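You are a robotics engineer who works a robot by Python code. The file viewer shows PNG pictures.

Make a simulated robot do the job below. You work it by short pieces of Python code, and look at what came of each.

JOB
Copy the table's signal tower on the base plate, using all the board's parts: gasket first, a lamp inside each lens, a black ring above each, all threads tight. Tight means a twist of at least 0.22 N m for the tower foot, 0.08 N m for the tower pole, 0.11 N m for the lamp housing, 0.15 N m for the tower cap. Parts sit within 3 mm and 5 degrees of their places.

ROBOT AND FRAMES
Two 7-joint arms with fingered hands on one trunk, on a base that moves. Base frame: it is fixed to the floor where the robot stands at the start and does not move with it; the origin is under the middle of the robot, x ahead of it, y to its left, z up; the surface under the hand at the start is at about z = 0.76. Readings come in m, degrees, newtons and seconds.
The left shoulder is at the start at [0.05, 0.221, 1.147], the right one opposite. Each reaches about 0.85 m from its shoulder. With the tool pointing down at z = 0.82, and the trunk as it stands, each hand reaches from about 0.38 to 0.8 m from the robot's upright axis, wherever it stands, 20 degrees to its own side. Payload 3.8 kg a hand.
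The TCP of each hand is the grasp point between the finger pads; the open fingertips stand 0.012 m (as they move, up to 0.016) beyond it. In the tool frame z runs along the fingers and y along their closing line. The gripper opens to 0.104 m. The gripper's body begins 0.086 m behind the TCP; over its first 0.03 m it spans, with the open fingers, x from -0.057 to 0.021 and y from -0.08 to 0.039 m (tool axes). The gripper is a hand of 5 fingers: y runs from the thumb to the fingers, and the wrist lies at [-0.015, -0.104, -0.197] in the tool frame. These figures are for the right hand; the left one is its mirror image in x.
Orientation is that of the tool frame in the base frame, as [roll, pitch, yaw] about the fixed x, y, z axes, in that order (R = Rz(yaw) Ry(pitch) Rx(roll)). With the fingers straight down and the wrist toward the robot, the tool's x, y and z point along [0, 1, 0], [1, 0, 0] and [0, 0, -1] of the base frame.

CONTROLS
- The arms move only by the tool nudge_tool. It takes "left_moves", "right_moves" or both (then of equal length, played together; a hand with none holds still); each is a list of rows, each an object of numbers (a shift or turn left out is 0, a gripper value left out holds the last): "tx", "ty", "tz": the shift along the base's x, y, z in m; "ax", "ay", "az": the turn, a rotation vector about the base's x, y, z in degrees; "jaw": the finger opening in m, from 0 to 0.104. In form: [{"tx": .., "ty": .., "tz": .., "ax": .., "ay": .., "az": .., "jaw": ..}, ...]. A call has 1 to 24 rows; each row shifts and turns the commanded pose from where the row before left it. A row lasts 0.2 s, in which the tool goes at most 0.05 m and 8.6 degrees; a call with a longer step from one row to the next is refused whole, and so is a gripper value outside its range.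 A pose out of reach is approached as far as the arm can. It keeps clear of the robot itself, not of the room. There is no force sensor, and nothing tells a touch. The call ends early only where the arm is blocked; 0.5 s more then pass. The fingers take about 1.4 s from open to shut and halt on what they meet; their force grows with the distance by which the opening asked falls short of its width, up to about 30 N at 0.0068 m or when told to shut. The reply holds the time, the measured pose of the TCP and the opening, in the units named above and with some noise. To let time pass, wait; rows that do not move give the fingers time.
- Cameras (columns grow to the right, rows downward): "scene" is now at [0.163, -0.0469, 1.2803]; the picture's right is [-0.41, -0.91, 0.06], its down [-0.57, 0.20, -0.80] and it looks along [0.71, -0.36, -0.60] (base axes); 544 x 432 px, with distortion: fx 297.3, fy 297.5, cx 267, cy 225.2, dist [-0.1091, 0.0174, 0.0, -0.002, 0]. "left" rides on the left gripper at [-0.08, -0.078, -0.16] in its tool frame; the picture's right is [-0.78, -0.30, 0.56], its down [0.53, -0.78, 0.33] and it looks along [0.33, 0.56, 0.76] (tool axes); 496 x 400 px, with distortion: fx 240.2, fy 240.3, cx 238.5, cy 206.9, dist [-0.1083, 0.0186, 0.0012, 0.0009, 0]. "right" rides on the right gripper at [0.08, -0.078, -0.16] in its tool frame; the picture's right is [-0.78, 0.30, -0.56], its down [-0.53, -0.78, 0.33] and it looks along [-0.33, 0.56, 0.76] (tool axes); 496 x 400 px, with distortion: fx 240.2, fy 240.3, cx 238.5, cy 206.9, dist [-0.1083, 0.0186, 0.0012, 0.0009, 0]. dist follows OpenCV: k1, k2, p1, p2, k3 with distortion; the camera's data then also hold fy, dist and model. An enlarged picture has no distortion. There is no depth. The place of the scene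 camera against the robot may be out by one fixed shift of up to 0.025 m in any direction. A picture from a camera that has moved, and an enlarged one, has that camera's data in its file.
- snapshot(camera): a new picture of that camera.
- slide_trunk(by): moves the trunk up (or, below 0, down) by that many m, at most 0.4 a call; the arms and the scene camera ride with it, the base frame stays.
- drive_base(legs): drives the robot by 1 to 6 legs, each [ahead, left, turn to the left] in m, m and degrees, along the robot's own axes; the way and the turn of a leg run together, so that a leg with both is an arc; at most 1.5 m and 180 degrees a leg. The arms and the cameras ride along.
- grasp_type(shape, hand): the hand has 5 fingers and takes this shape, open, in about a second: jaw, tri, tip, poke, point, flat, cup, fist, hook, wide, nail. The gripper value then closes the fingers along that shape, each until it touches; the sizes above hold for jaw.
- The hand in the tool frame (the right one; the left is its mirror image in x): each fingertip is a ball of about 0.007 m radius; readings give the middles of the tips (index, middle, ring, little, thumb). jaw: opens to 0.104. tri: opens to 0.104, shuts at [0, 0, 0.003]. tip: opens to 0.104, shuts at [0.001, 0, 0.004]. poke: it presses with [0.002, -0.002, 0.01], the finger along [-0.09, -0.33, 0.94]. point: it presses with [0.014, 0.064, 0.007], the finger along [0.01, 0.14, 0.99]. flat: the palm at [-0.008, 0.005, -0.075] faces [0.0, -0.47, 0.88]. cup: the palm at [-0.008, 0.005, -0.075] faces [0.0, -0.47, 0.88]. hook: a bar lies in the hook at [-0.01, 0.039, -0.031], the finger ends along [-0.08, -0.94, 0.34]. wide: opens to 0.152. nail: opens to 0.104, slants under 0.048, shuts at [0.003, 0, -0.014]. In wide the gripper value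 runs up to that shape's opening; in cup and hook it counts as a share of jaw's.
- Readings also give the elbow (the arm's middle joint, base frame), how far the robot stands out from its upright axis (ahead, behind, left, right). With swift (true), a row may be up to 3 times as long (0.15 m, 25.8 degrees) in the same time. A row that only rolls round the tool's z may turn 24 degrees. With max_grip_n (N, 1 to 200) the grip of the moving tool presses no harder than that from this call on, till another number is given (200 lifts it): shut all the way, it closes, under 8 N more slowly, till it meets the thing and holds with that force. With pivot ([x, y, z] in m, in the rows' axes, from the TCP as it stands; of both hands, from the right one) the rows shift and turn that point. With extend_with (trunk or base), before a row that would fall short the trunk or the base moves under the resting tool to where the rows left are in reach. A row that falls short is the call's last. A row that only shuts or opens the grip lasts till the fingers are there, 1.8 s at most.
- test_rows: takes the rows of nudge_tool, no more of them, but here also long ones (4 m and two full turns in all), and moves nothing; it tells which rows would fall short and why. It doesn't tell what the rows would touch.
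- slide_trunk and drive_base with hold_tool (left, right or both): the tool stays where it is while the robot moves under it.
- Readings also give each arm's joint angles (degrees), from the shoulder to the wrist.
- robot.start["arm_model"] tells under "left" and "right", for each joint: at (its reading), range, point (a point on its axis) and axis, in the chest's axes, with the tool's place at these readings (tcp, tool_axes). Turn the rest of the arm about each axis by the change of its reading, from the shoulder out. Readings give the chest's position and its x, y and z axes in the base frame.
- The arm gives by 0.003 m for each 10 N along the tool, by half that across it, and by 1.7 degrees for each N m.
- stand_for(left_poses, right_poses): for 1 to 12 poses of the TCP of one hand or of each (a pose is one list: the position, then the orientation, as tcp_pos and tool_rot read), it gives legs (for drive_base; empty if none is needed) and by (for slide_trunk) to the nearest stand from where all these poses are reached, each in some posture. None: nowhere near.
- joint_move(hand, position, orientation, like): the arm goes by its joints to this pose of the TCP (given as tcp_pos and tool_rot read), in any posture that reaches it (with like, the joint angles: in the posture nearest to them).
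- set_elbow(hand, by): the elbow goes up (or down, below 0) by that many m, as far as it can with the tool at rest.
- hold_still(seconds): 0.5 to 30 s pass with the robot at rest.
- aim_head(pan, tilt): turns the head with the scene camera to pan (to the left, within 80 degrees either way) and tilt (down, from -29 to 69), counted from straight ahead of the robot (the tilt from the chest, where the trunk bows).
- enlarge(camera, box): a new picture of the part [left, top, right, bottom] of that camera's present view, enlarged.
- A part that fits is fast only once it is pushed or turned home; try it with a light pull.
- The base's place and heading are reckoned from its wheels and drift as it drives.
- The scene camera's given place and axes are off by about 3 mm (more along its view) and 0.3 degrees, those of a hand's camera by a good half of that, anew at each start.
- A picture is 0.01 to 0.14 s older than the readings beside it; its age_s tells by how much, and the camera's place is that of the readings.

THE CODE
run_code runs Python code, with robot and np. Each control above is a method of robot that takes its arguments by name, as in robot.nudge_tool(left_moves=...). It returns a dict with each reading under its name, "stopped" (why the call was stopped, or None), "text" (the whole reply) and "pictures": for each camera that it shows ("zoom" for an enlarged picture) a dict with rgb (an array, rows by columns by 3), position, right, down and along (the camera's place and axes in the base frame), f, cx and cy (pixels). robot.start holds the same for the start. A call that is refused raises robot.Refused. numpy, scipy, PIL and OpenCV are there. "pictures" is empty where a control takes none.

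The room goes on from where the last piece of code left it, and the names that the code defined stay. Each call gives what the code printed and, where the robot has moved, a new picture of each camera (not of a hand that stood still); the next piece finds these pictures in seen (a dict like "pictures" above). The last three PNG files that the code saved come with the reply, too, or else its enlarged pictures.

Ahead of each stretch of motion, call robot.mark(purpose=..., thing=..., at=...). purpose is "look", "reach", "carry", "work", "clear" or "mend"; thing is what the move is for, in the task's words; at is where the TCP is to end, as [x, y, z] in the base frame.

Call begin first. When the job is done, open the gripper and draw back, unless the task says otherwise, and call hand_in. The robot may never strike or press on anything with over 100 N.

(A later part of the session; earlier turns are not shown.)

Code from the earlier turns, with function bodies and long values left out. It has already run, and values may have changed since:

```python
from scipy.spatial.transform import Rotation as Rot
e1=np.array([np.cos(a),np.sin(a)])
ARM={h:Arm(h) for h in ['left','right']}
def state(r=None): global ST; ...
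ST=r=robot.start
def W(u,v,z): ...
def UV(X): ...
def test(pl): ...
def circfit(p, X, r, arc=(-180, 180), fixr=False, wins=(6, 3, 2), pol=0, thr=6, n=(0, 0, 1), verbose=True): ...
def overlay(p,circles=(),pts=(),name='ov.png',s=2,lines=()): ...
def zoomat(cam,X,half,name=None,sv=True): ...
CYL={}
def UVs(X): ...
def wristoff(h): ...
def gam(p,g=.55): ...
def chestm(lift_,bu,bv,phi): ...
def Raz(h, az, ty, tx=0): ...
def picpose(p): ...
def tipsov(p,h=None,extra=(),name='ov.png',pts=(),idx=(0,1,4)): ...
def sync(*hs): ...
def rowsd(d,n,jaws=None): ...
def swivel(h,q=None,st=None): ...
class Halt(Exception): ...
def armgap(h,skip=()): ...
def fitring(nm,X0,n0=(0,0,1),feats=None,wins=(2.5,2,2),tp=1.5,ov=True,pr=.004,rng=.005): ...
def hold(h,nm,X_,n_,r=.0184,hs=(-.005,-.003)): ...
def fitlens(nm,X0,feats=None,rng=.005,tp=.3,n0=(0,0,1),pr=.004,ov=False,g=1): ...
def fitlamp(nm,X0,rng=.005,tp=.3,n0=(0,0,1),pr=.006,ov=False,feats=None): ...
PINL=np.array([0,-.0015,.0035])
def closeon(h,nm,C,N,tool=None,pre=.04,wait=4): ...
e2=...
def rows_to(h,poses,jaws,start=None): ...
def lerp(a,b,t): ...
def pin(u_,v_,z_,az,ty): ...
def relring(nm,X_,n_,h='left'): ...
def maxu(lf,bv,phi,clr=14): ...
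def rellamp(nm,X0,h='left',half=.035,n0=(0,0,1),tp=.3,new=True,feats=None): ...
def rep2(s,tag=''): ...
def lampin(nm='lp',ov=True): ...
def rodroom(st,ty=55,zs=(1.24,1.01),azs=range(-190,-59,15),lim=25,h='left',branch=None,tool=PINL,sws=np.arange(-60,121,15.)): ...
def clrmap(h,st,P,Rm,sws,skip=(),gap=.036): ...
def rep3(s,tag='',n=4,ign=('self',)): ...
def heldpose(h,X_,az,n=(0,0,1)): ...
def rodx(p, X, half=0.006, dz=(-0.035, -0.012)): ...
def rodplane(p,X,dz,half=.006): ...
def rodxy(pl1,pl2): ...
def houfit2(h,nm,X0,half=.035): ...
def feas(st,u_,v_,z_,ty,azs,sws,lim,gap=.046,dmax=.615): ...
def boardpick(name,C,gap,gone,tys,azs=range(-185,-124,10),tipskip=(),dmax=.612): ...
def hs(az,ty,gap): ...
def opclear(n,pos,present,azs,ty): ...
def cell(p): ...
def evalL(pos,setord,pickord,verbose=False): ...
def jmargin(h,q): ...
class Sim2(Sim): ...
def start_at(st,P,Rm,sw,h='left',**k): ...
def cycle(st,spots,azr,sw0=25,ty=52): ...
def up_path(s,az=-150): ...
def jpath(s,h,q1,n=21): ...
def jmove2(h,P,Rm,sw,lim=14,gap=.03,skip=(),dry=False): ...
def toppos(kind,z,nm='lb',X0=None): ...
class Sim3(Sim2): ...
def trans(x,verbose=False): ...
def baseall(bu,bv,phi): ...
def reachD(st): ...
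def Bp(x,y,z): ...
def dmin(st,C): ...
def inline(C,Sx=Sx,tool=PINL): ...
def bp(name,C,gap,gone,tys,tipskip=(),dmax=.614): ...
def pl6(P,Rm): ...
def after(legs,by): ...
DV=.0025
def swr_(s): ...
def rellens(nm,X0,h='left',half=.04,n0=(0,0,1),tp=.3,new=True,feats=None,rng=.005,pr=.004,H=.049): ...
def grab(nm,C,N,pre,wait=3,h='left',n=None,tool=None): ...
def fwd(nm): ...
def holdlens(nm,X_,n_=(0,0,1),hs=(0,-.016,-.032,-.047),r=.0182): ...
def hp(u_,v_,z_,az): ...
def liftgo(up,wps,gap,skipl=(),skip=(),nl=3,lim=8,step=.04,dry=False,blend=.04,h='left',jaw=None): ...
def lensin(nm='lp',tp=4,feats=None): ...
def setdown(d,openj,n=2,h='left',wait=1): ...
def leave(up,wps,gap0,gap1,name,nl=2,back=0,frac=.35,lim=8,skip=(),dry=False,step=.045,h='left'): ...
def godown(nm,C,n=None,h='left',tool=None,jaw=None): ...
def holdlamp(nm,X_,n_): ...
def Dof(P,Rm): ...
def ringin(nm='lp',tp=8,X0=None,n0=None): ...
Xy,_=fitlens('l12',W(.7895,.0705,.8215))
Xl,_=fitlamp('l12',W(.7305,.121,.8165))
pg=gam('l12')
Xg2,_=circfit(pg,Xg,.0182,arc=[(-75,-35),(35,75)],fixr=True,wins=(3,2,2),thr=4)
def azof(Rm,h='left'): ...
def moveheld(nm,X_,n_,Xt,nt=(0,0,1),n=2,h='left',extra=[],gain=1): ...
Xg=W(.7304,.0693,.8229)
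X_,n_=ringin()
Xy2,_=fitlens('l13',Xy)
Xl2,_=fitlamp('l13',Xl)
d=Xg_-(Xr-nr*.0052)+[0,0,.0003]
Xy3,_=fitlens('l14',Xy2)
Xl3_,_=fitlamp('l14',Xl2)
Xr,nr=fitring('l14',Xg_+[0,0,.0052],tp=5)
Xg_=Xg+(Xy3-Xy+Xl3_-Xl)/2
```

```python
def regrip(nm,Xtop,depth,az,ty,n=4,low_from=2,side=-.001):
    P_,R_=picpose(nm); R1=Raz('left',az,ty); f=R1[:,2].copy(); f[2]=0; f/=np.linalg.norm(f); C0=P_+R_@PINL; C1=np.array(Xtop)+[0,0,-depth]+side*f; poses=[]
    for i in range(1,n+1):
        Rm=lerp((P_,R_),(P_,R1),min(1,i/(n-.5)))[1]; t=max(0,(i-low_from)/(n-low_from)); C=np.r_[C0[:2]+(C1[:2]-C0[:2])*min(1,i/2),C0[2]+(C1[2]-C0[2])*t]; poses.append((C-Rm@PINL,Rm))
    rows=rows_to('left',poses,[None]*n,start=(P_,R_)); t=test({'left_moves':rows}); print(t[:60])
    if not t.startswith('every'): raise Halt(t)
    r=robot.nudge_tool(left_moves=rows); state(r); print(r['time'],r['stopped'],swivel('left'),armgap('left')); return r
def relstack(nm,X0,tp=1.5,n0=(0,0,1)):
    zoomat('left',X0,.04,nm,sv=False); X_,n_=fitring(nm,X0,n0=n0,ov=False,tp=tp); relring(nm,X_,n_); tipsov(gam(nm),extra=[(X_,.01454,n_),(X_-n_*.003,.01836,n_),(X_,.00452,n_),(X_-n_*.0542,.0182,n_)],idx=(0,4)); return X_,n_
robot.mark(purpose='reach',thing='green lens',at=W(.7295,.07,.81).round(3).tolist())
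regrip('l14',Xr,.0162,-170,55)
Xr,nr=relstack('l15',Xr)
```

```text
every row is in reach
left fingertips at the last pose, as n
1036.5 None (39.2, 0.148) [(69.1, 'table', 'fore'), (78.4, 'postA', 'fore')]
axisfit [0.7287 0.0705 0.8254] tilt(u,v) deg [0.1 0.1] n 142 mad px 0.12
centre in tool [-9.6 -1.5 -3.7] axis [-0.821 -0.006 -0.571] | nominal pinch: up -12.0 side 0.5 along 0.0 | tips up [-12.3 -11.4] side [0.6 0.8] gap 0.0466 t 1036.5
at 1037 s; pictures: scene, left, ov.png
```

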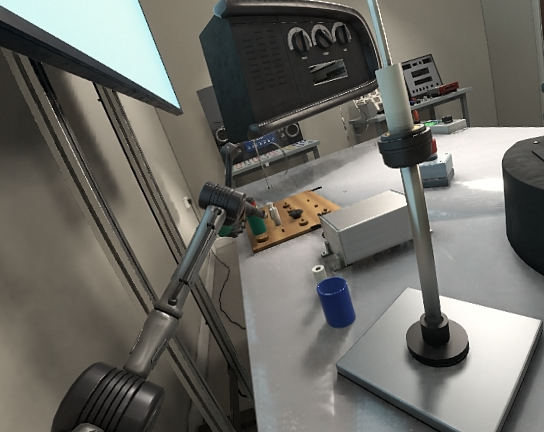

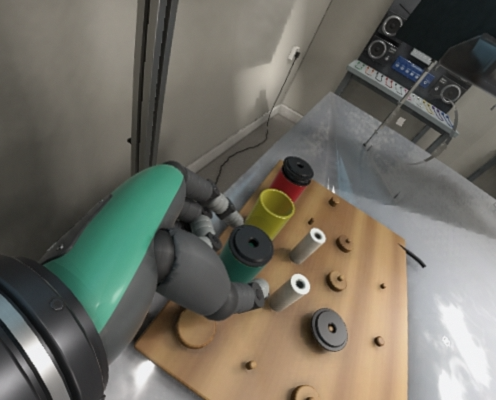

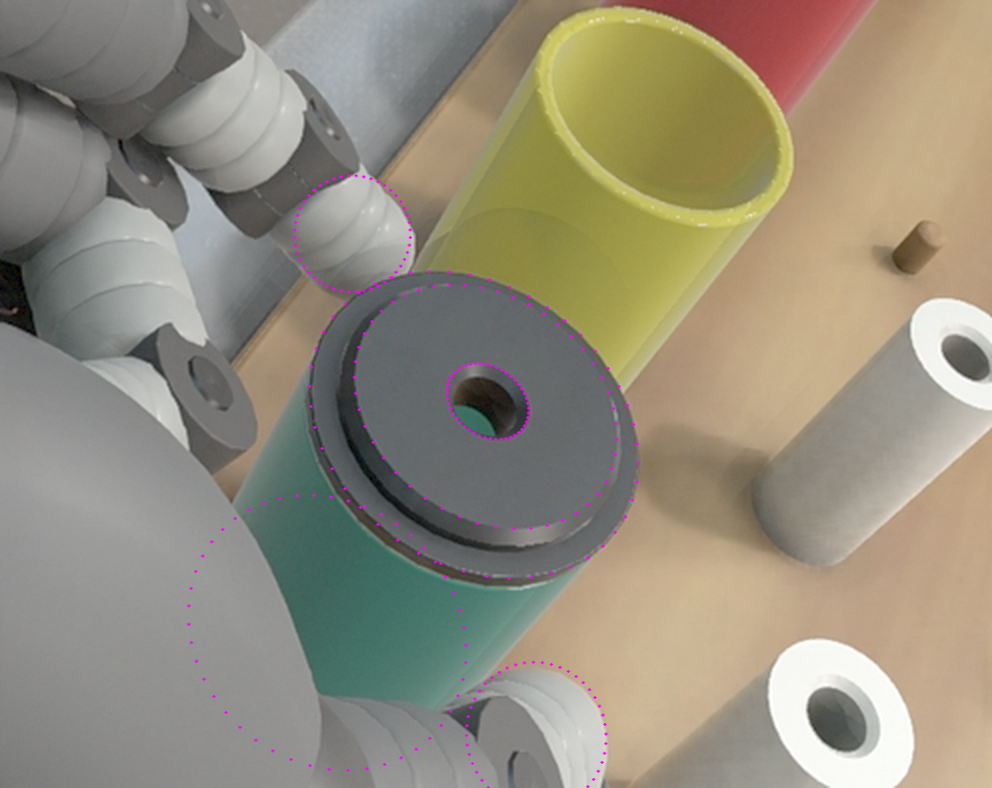

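```python
closeon('left','l15',Xr+[0,0,-.0162],3,pre=.042,wait=3)
Xr,nr=relstack('l16',Xr,tp=3)
def holdstack(nm,X_,n_): return hold('left',nm,X_,np.array(n_,float),r=.0183,hs=(-.004,-.02,-.036,-.051))
holdstack('l16',Xr,nr); CYL.pop('green',None)
for azG in (-90,-100,-110):
    liftgo(.024,[hp(.66,.065,.857,-165),hp(.55,.075,.85,-125),hp(.463,.125,.826,azG)],.036,skipl=('boss2','board'),dry=True)
```

```text
shift [-0.1  0.4 -0.1]
1038.5 0.0314 [[-0.0003, 0.0228, 0.004], [0.0005, -0.0238, 0.0026], [0.0082, -0.0042, -0.052]] None
axisfit [0.7279 0.0694 0.8277] tilt(u,v) deg [ 0.2 -0.2] n 142 mad px 0.13
centre in tool [-10.2  -2.3  -3.9] axis [-0.819 -0.001 -0.574] | nominal pinch: up -12.6 side 0.2 along 0.8 | tips up [-12.6 -12.4] side [ 0.8 -0.8] gap 0.0314 t 1038.5
rows 18 lift [(16.1, 'table', 'held'), (22.0, 'lamp2', 'tip')] go [(12.0, 'table', 'held'), (13.2, 'boss2', 'held'), (14.7, 'boss1', 'held')] err 0.0001 q [ 58.  55.   5.  97.  87. -69.  40.] jm 46.0 sw 43.4 
rows 16 lift [(16.1, 'table', 'held'), (22.0, 'lamp2', 'tip')] go [(12.0, 'table', 'held'), (13.2, 'boss2', 'held'), (14.7, 'boss1', 'held')] err 0.0001 q [ 51.  56.   9. 106.  77. -64.  54.] jm 38.0 sw 46.5 
rows 15 lift [(16.1, 'table', 'held'), (22.0, 'lamp2', 'tip')] go [(12.0, 'table', 'held'), (13.1, 'boss2', 'held'), (14.7, 'boss1', 'held')] err 0.0001 q [ 46.  57.  11. 113.  65. -63.  69.] jm 31.0 sw 48.5
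at 1039 s; pictures: scene, left, ov.png
```

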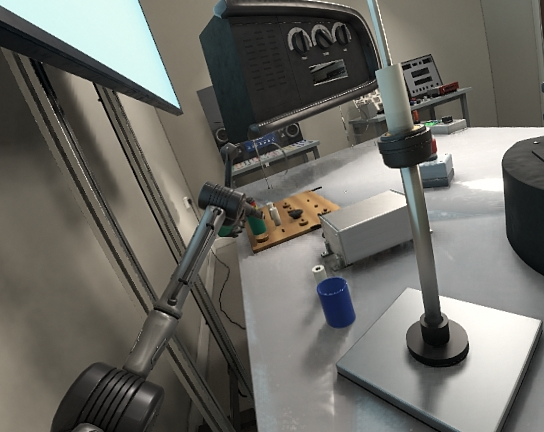

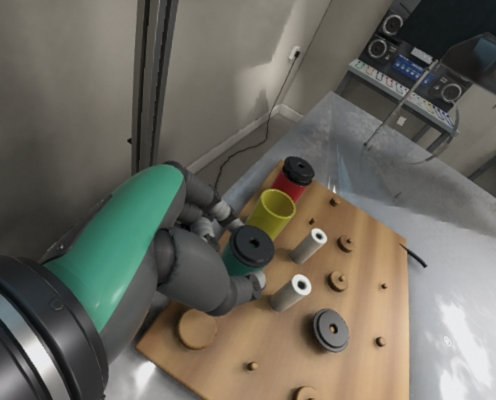

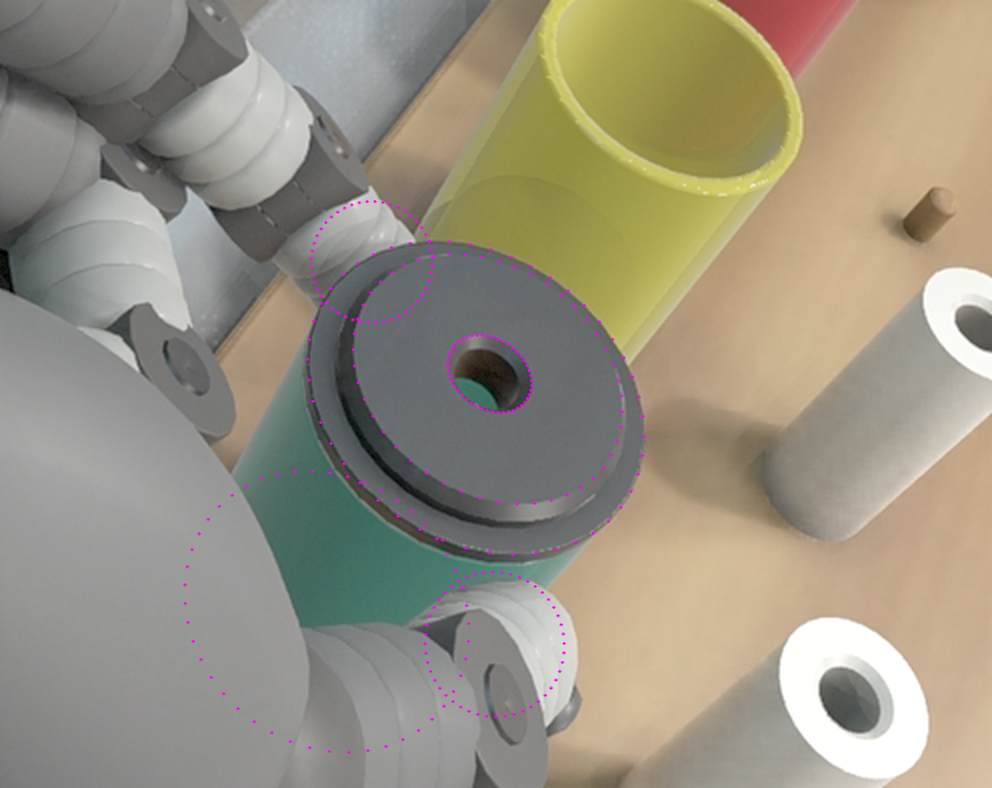

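```python
def worst(s,names): return {k[0]:v[:2] for k,v in s.worst.items() if k[0] in names and k[1]=='l'}
s=liftgo(.024,[hp(.66,.065,.857,-165),hp(.55,.075,.85,-125),hp(.463,.122,.826,-95)],.036,skipl=('boss2','board'),dry=True); s.gap=.048; s.arms('d',left=[hp(.463,.122,.815,-95)]); print(worst(s,('wall','postA','box','lampc','blue')))
Pc,Rc=chestm(*s.st); print(UVs(Pc+ARM['left'].fk(s.q['left'],True)[2]@Rc.T)[[3,5]])
overlay('l0',circles=[(W(.463,.122-DV,.76),.0182),(W(.4016,.126-DV,.76),.0085)],name='a.png')
zoomat('scene',W(.45,.12,.77),.08,'s1',sv=False); overlay('s1',circles=[(W(.463,.122,.76),.0182),(W(.4016,.126,.76),.0085),(W(.3408,.1265,.76),.0182)],name='b.png')
```

```text
rows 17 lift [(16.1, 'table', 'held'), (22.0, 'lamp2', 'tip')] go [(12.0, 'table', 'held'), (13.1, 'boss2', 'held'), (14.7, 'boss1', 'held')] err 0.0001 q [ 53.  56.   8. 102.  83. -67.  46.] jm 42.0 sw 45.0 
{'postA': (25.1, 'wrist'), 'wall': (62.4, 'elbow'), 'box': (25.7, 'tip'), 'lampc': (22.7, 'tip')}
[[ 0.2487 -0.2752  0.7294]
 [ 0.4489 -0.0782  0.9013]]
at 1039 s; pictures: scene, a.png, b.png
```

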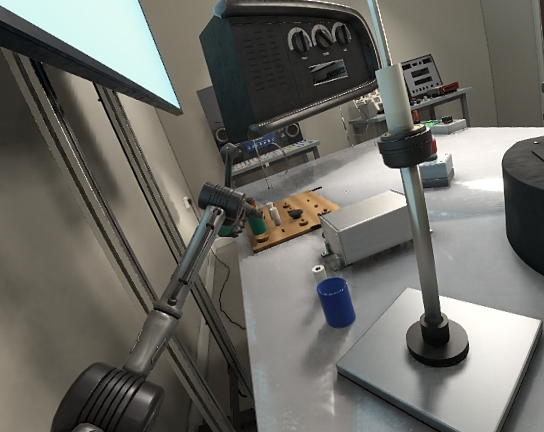

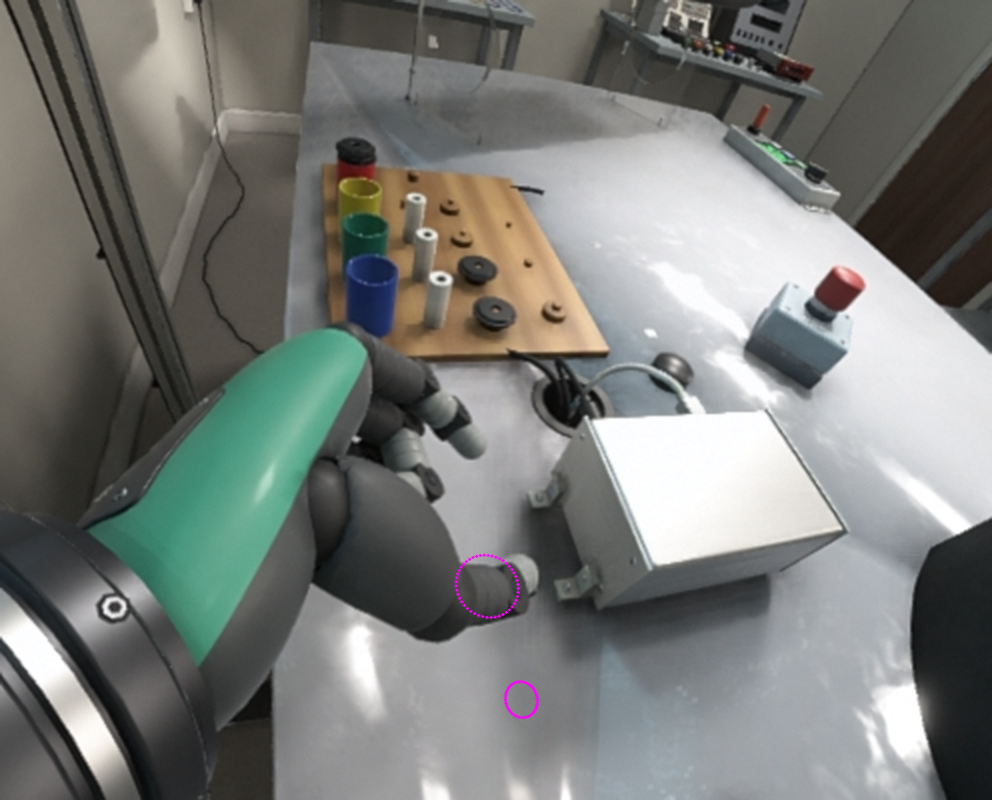

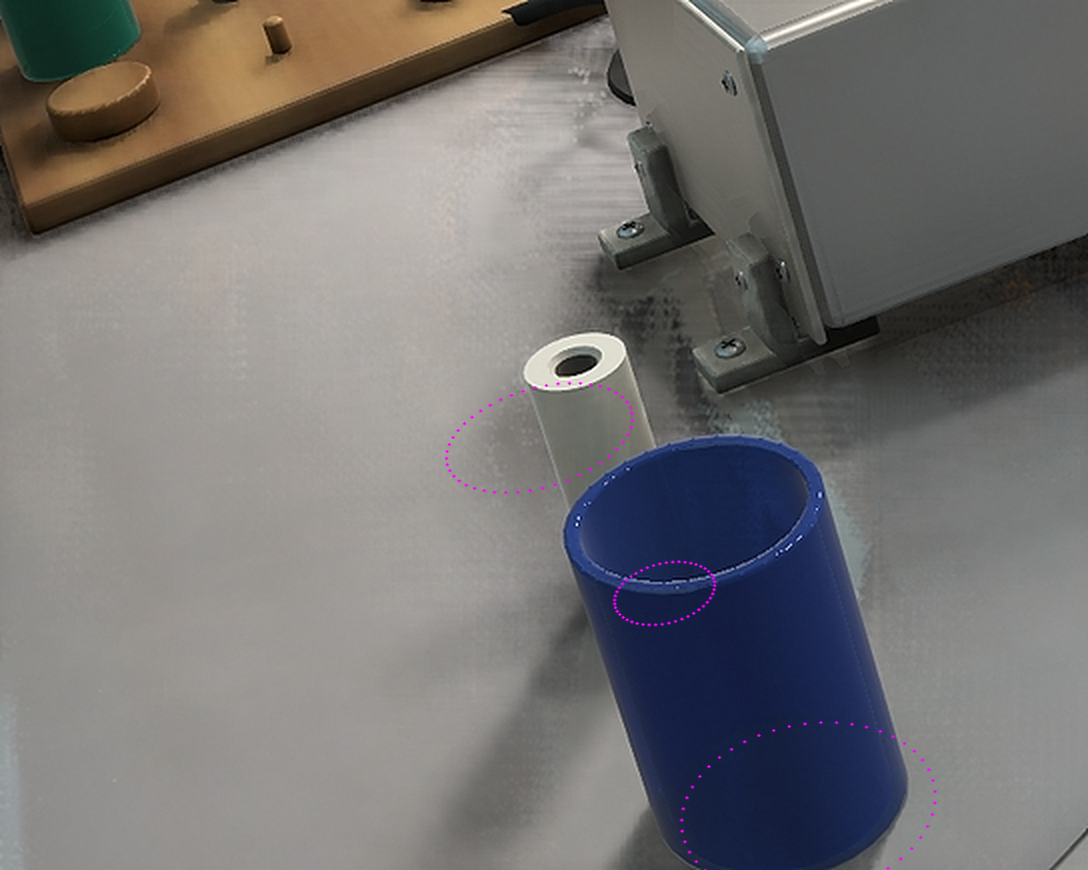

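```python
robot.mark(purpose='carry',thing='green lens',at=W(.463,.123,.80).round(3).tolist())
liftgo(.024,[hp(.66,.065,.857,-165),hp(.55,.08,.85,-130),hp(.463,.123,.826,-100)],.036,skipl=('boss2','board'),step=.036)
X_,n_=ringin(tp=4)
```

```text
rows 17 lift [(16.1, 'table', 'held'), (22.0, 'lamp2', 'tip')] go [(12.0, 'table', 'held'), (13.1, 'boss2', 'held'), (14.6, 'boss1', 'held')] err 0.0001 q [ 50.  57.   9. 106.  77. -64.  53.] jm 38.0 sw 46.6 
   [0.4654 0.1215 0.8092] q [48.1, 58.1, 8.9, 106.0, 78.0, -61.9, 53.8] gap 0.0302 (49.2, 0.229) [(43.6, 'postA', 'wr'), (64.7, 'wall', 'elbow')] 1042.4
axisfit [0.4633 0.1231 0.8241] tilt(u,v) deg [-1.4 -0. ] n 145 mad px 0.10
centre in tool [-10.1  -3.   -3.3] axis [-0.822 -0.018 -0.569] | nominal pinch: up -12.2 side -0.1 along 1.5 | tips up [-12.7 -11.2] side [ 0.4 -1. ] gap 0.0302 t 1042.4
at 1042 s; pictures: scene, left, ov.png
```

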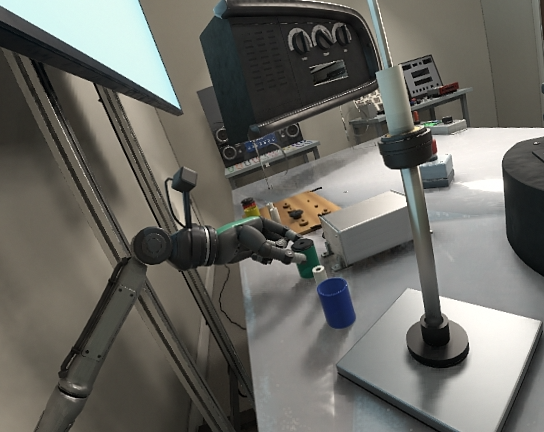

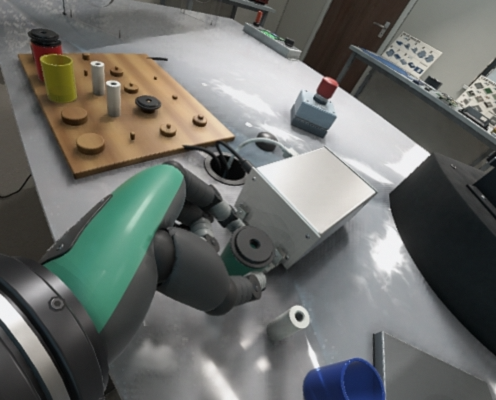

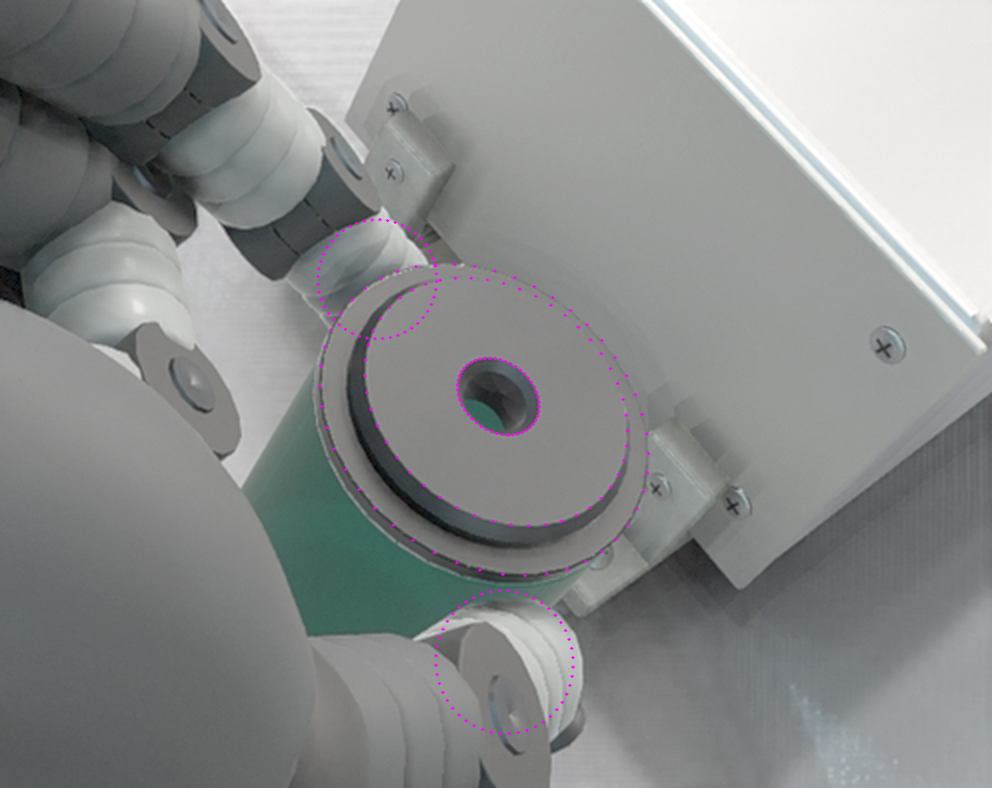

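```python
zoomat('left',W(.43,.125,.815),.06,'l17',sv=False); Xc,_=fitlamp('l17',W(.4016,.1262,.8063)); Xr,nr=fitring('l17',X_,n0=n_,ov=False,tp=3)
dz=(Xc[2]+.0091)-Xr[2]; print(dz)
setdown([0,0,dz-.0005],.048)
Xr,nr=relstack('l18',Xr+[0,0,dz],tp=3)
```

```text
axisfit [0.4024 0.1261 0.8055] tilt(u,v) deg [-0.1  0.2] n 138 mad px 0.11
axisfit [0.4632 0.1228 0.8244] tilt(u,v) deg [-1.1 -0.3] n 144 mad px 0.13
-0.009857767183119703
1044.4 gap 0.0487 [0.4649 0.1224 0.8011] None
axisfit [0.4619 0.1243 0.8157] tilt(u,v) deg [ 0.1 -0.4] n 147 mad px 0.11
centre in tool [-11.3  -2.4  -3.7] axis [-0.814  0.003 -0.58 ] | nominal pinch: up -13.4 side -0.7 along 0.9 | tips up [-13.3 -13.1] side [ 0.2 -1.5] gap 0.0487 t 1044.4
at 1044 s; pictures: scene, left, ov.png
```

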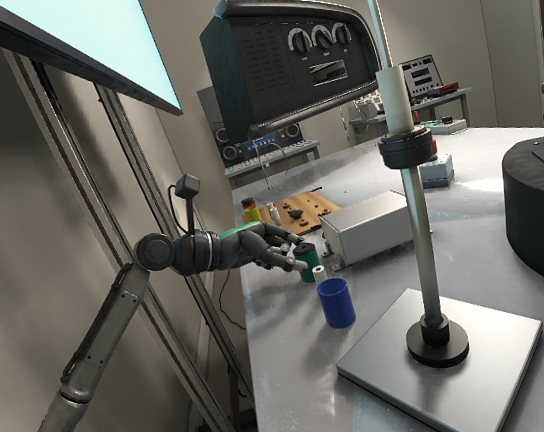

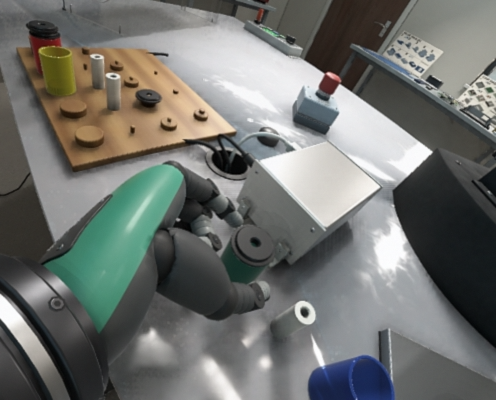

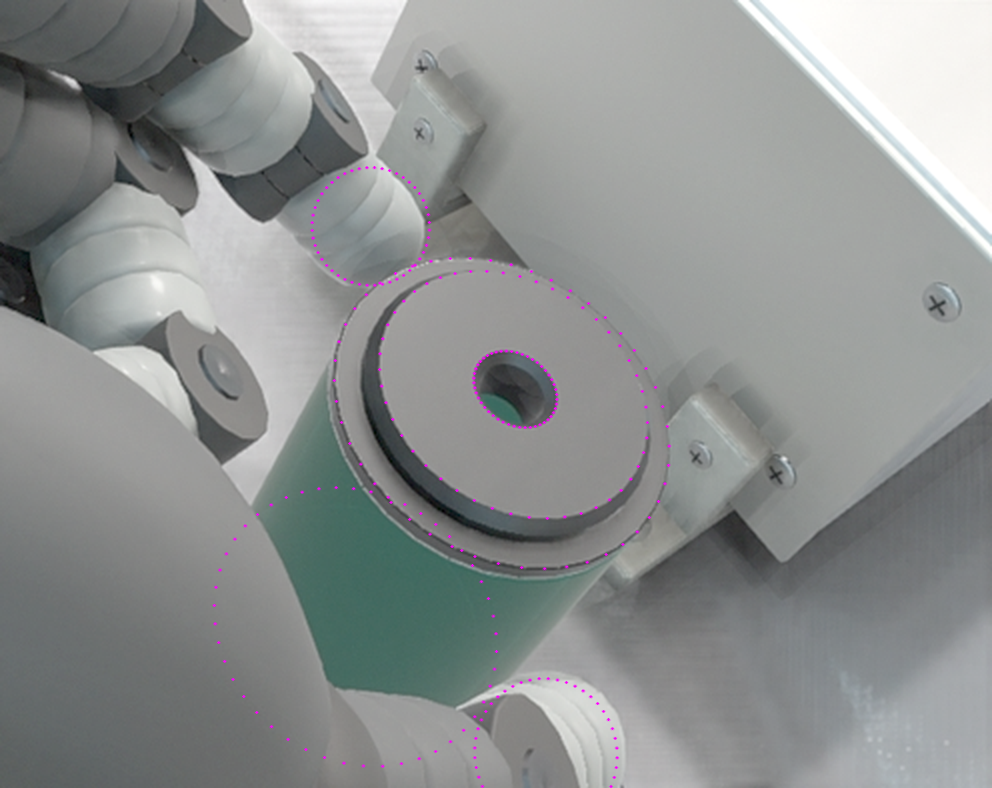

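```python
U=UV(Xr); CYL['green']=(U[0],U[1],.0185,.76,.816); sync('left')
wp=[pin(.53,.08,.862,-125,50),pin(.66,.095,.86,-165,44),pin(.7308,.1198,.835,-175,42)]
s=leave(.038,wp,.048,.028,('green',),back=.004,dry=True)
s.worst={}; s.skip=('lamp2','lpeg2'); s.arms('d',left=[pin(.7308,.1198,.806,-175,42)]); s.arms('u',left=[pin(.7308,.1198,.832,-175,42)]); rep3(s,'pick')
import copy
for (u_,v_,az) in [(.25,.04,-70),(.25,.04,-60),(.27,.04,-70)]:
    s2=copy.deepcopy(s); s2.gap=.03; s2.arms('go',left=[pin(.62,.05,.84,-160,42),pin(.42,.035,.84,-105,42),pin(u_,v_,.81,az,42),pin(u_,v_,.795,az,42)]); print(worst(s2,('wall','postA','green','lampc','blue','table','self')),s2.q['left'].round(0),swr_(s2))
```

```text
rows 14 lift [(21.5, 'lampc', 'tip'), (27.3, 'table', 'little')] go [(17.0, 'green', 'tip'), (19.7, 'lamp2', 'tip'), (21.6, 'yellow', 'tip')] err 0.0001 q [113.  31. -37.  40.   8. -74. 100.] jm 41.0 sw 41.1 
pick err 0.0002 [(13.6, 'yellow', 'l', 'index'), (15.1, 'ring2', 'l', 'tip'), (20.0, 'boss1', 'l', 'little'), (20.0, 'boss2', 'l', 'ring')] self {'l': 187.8, 'r': 14.0} sw 41.2 14.8
{'self': (184.7, ''), 'table': (27.4, 'tip'), 'postA': (52.2, 'wrist'), 'wall': (18.7, 'elbow'), 'green': (60.1, 'tip'), 'lampc': (66.5, 'tip'), 'blue': (46.9, 'index')} [ 29.  49.  36. 133.  99. -91.  35.] 39.6
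{'self': (200.1, ''), 'table': (27.4, 'tip'), 'postA': (52.2, 'wrist'), 'wall': (18.7, 'elbow'), 'green': (60.1, 'tip'), 'lampc': (65.5, 'tip'), 'blue': (44.1, 'index')} [ 33.  52.  30. 127. 106. -92.  27.] 42.1
{'self': (201.6, ''), 'table': (27.4, 'tip'), 'postA': (52.2, 'wrist'), 'wall': (18.7, 'elbow'), 'green': (60.1, 'tip'), 'lampc': (65.5, 'tip'), 'blue': (44.0, 'index')} [ 30.  50.  35. 129.  99. -90.  33.] 40.5
at 1044 s; pictures: scene
```

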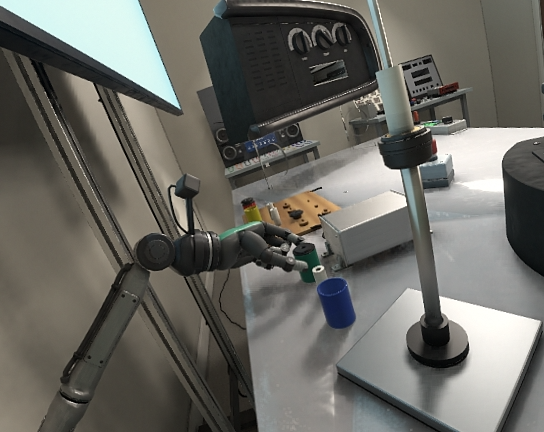

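```python
robot.mark(purpose='reach',thing='lamp',at=W(.7308,.1198,.806).round(3).tolist())
leave(.038,wp,.048,.028,('green',),back=.004)
Xl,nl_=rellamp('l5',W(.7308,.1198,.817))
```

```text
rows 14 lift [(21.5, 'lampc', 'tip'), (27.3, 'table', 'little')] go [(17.0, 'green', 'tip'), (19.7, 'lamp2', 'tip'), (21.6, 'yellow', 'tip')] err 0.0001 q [113.  31. -37.  40.   8. -74. 100.] jm 41.0 sw 41.1 
   [0.729  0.1168 0.8394] q [112.2, 31.0, -34.7, 40.0, 6.0, -74.3, 99.6] gap 0.0298 (39.4, 0.078) [(58.2, 'table', 'elbow'), (99.4, 'green', 'fore')] 1047.8
axisfit [0.7307 0.1196 0.815 ] tilt(u,v) deg [0.  0.1] n 129 mad px 0.12
top in tool [13.8 -2.9 18.3] axis [-0.672 -0.003 -0.74 ] | nominal pinch: up 20.2 side 0.2 along 1.4 | tips up [19.3 20.3] side [0.9 0. ] gap 0.0298 t 1047.8
at 1048 s; pictures: scene, left, ov.png
```

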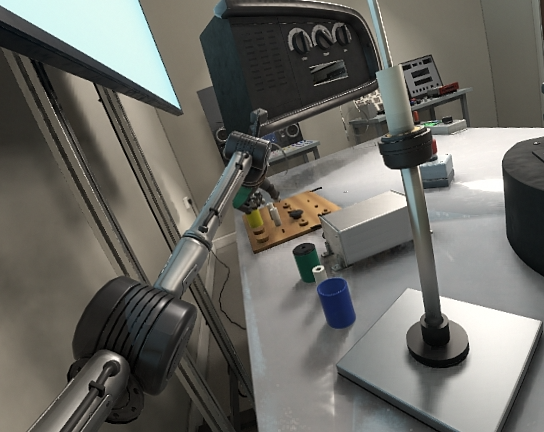

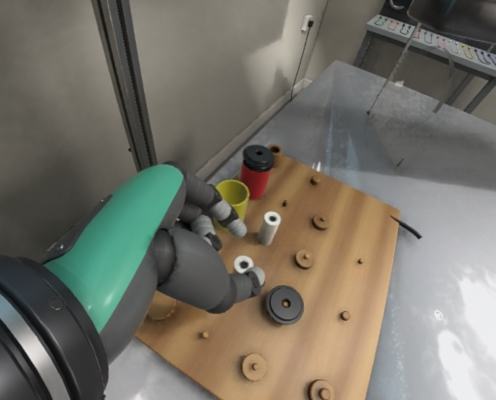

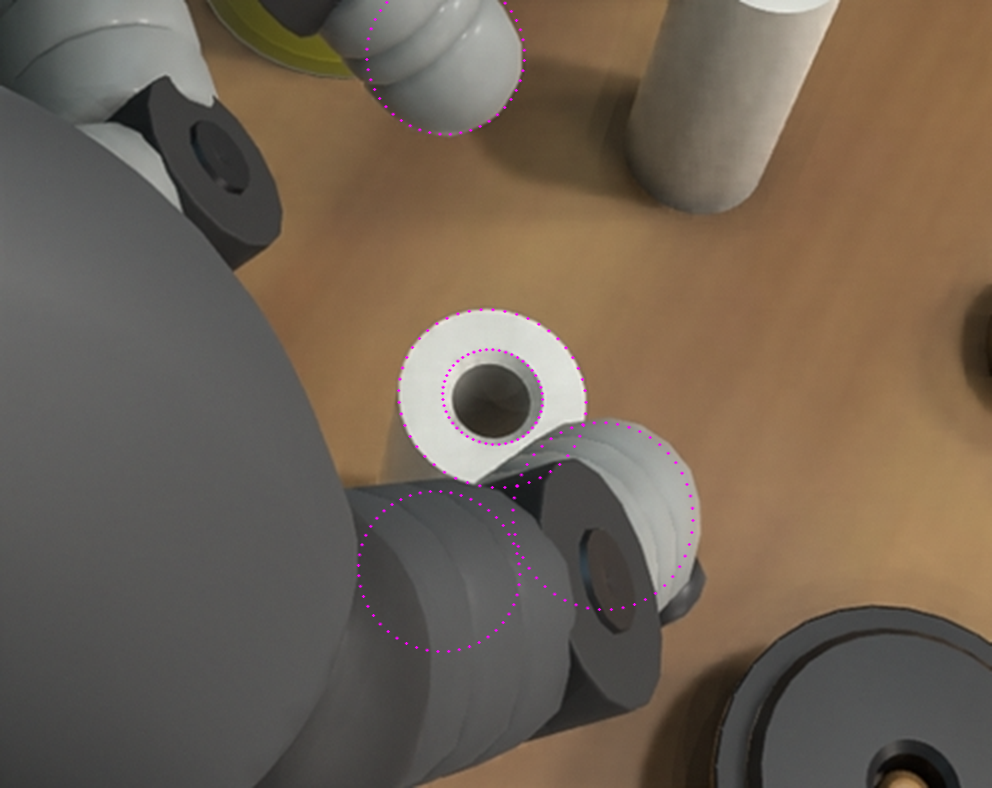

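```python
godown('l5',Xl+[0,0,-.0105]-.0008*fwd('l5'))
Xl,nl_=rellamp('l6',Xl)
```

```text
shift [ -1.7   0.6 -30.7]
1048.7 None [(48.3, 'table', 'elbow'), (75.5, 'box', 'wr')]
axisfit [0.7313 0.1181 0.8165] tilt(u,v) deg [ 0. -0.] n 126 mad px 0.11
top in tool [-7.7 -2.3 -4. ] axis [-0.672 -0.002 -0.74 ] | nominal pinch: up -10.7 side -0.6 along 0.8 | tips up [-11.7 -10.6] side [ 0.  -0.8] gap 0.0298 t 1048.7
at 1049 s; pictures: scene, left, ov.png
```

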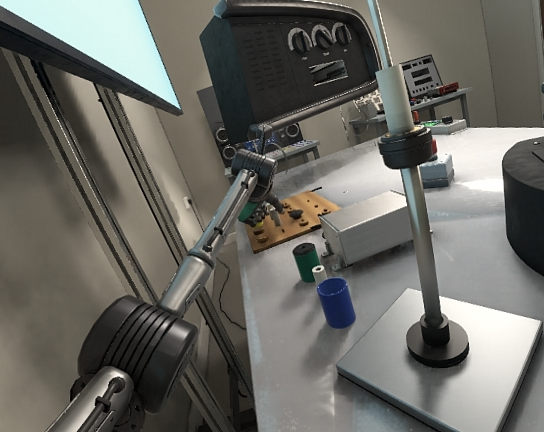

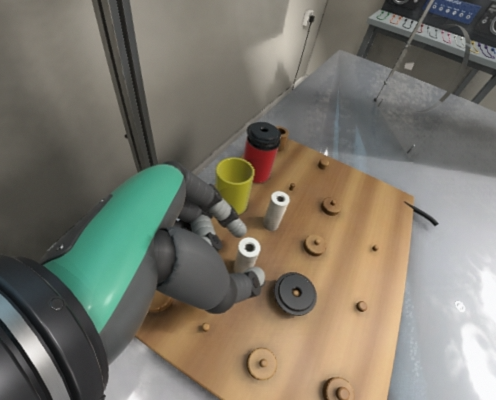

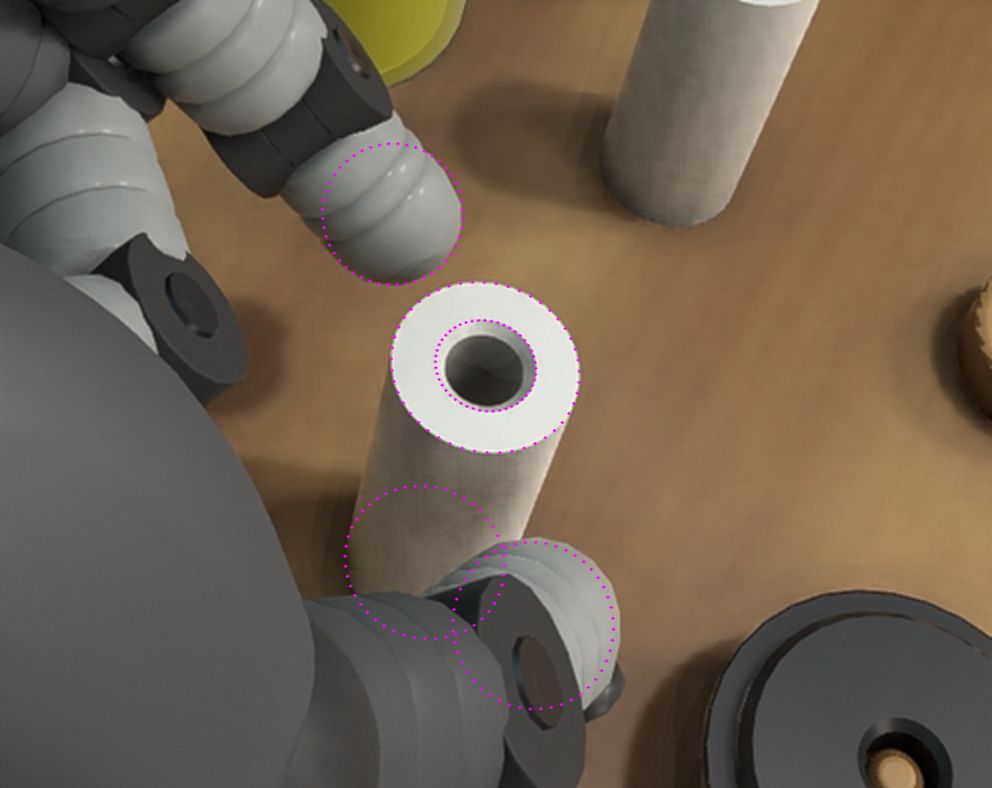

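```python
closeon('left','l6',Xl+[0,0,-.0107]-.0003*fwd('l6'),3,pre=.024,wait=3)
Xl2,nl2=rellamp('l7',Xl,tp=2); holdlamp('l7',Xl2,nl2); CYL.pop('lamp2',None)
wp=[hp(.63,.065,.85,-160),hp(.42,.04,.85,-105),hp(.28,.045,.83,-76),hp(.25,.048,.816,-70)]
s=liftgo(.024,wp,.016,skipl=('lpeg2','board'),dry=True); print(worst(s,('wall','postA','green','lampc','blue','table','self','platec0','plate0')))
```

```text
shift [-0.6 -0.5  0. ]
1050.5 0.011 [[-0.0005, 0.0147, 0.0037], [0.0002, -0.0123, 0.003], [0.0087, -0.0038, -0.0512]] None
axisfit [0.7322 0.1201 0.8159] tilt(u,v) deg [1.7 0.9] n 121 mad px 0.10
top in tool [-9.  -0.2 -3.4] axis [-0.694  0.006 -0.72 ] | nominal pinch: up -11.2 side -1.7 along -1.3 | tips up [-10.9 -11.1] side [-1.2 -2.2] gap 0.011 t 1050.5
rows 21 lift [(13.9, 'table', 'held'), (20.9, 'boss1', 'little')] go [(12.0, 'table', 'held'), (15.5, 'boss1', 'held'), (15.6, 'lpeg2', 'held')] err 0.0002 q [ 32.  48.  35. 133.  99. -91.  37.] jm 11.0 sw 37.7 
{'self': (186.2, ''), 'table': (12.0, 'held'), 'postA': (55.1, 'wrist'), 'wall': (32.1, 'elbow'), 'green': (51.5, 'held'), 'lampc': (67.9, 'tip'), 'blue': (48.8, 'index'), 'platec0': (35.5, 'held'), 'plate0': (44.2, 'tip')}
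at 1051 s; pictures: scene, left, ov.png
```

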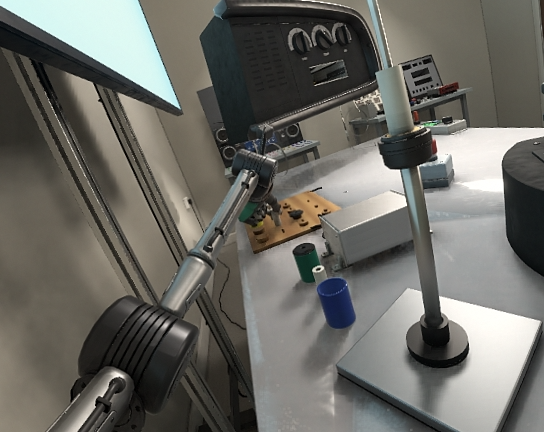

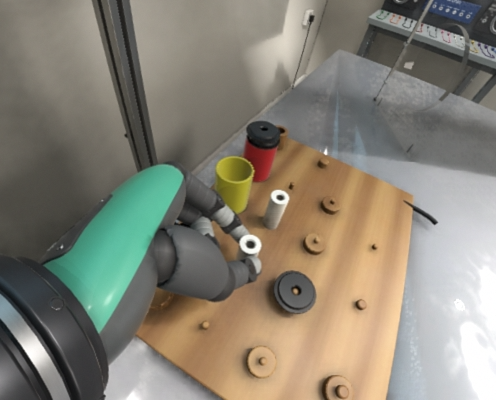

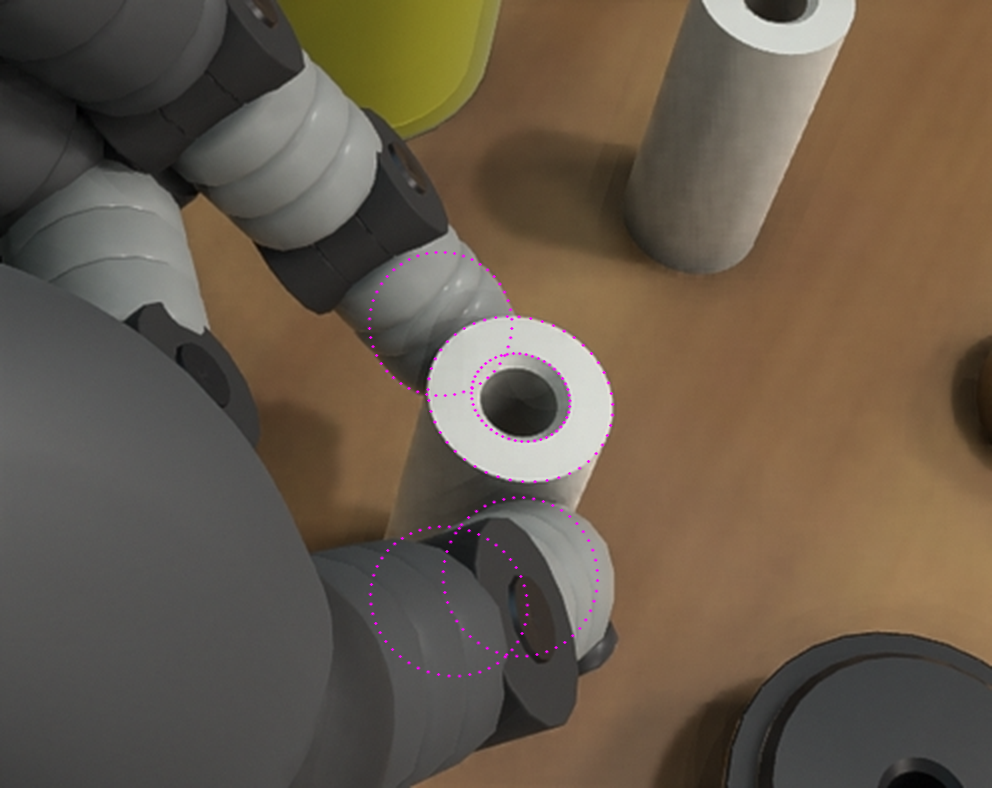

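```python
robot.mark(purpose='carry',thing='lamp',at=W(.25,.048,.794).round(3).tolist())
state(robot.nudge_tool(left_moves=rowsd(np.array([0,0,.009]),1)))
X_,n_=lampin(); print(ST['left_fingertips'][0],ST['left_fingertips'][4])
```

```text
axisfit [0.732  0.1205 0.8261] tilt(u,v) deg [1.3 0.4] n 127 mad px 0.11
top in tool [-8.9 -0.3 -3.5] axis [-0.687  0.006 -0.726] | nominal pinch: up -11.2 side -1.6 along -1.2 | tips up [-10.9 -11. ] side [-1.1 -2.1] gap 0.011 t 1051.1
[-0.0005, 0.0147, 0.0037] [0.0002, -0.0123, 0.003]
at 1051 s; pictures: scene, left, ov.png
```

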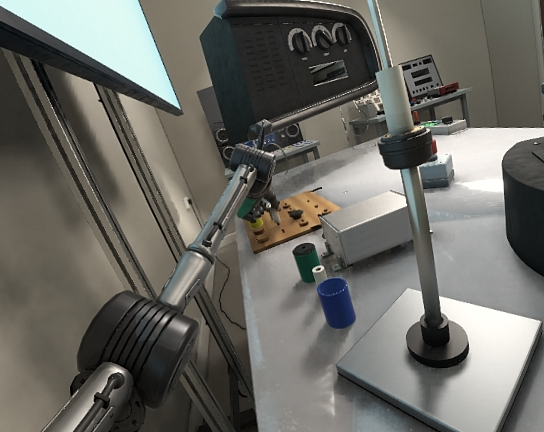

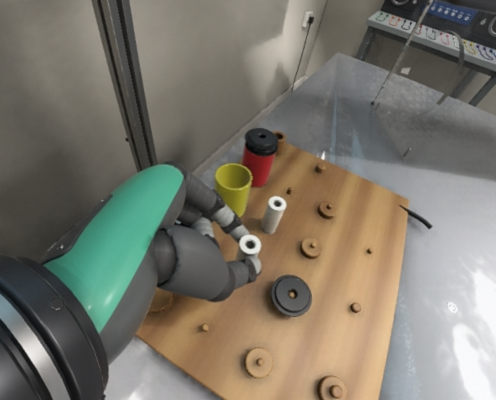

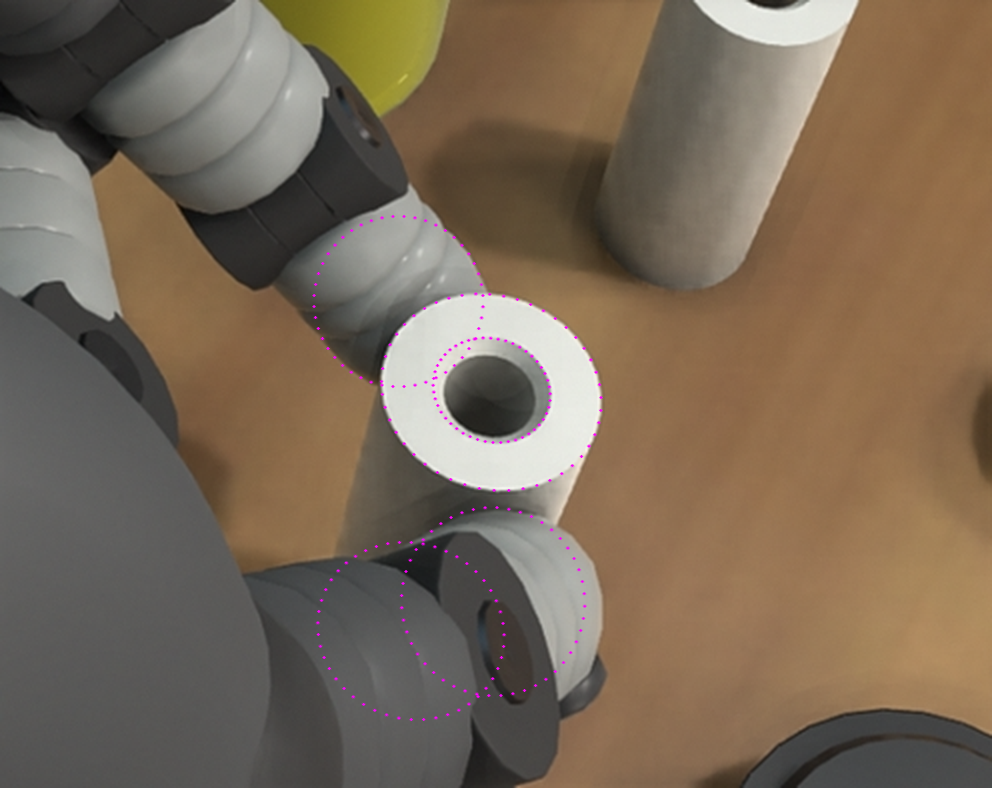

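```python
holdlamp('lp',X_,n_)
wp=[hp(.63,.075,.85,-160),hp(.42,.062,.862,-105),hp(.28,.05,.835,-76),hp(.25,.048,.816,-70)]
liftgo(.016,wp,.016,skipl=('lpeg2','board'),nl=2)
X_,n_=lampin()
```

```text
rows 20 lift [(21.6, 'table', 'held'), (22.6, 'ring2', 'held')] go [(12.0, 'table', 'held'), (16.9, 'lpeg2', 'held'), (17.6, 'boss1', 'held')] err 0.0002 q [ 33.  47.  34. 133.  98. -93.  38.] jm 11.0 sw 36.2 
   [0.2516 0.046  0.8049] q [27.7, 49.5, 36.0, 133.0, 99.3, -87.9, 36.3] gap 0.0102 (41.1, 0.27) [(36.6, 'wall', 'elbow'), (99.3, 'table', 'shoulder')] 1055.7
axisfit [0.2486 0.0486 0.8137] tilt(u,v) deg [0.9 0.7] n 129 mad px 0.10
top in tool [-8.9  0.5 -2.6] axis [-0.686  0.026 -0.727] | nominal pinch: up -10.6 side -2.3 along -2.0 | tips up [-10.   -9.7] side [-1.8 -1.9] gap 0.0102 t 1055.7
at 1056 s; pictures: scene, left, ov.png
```

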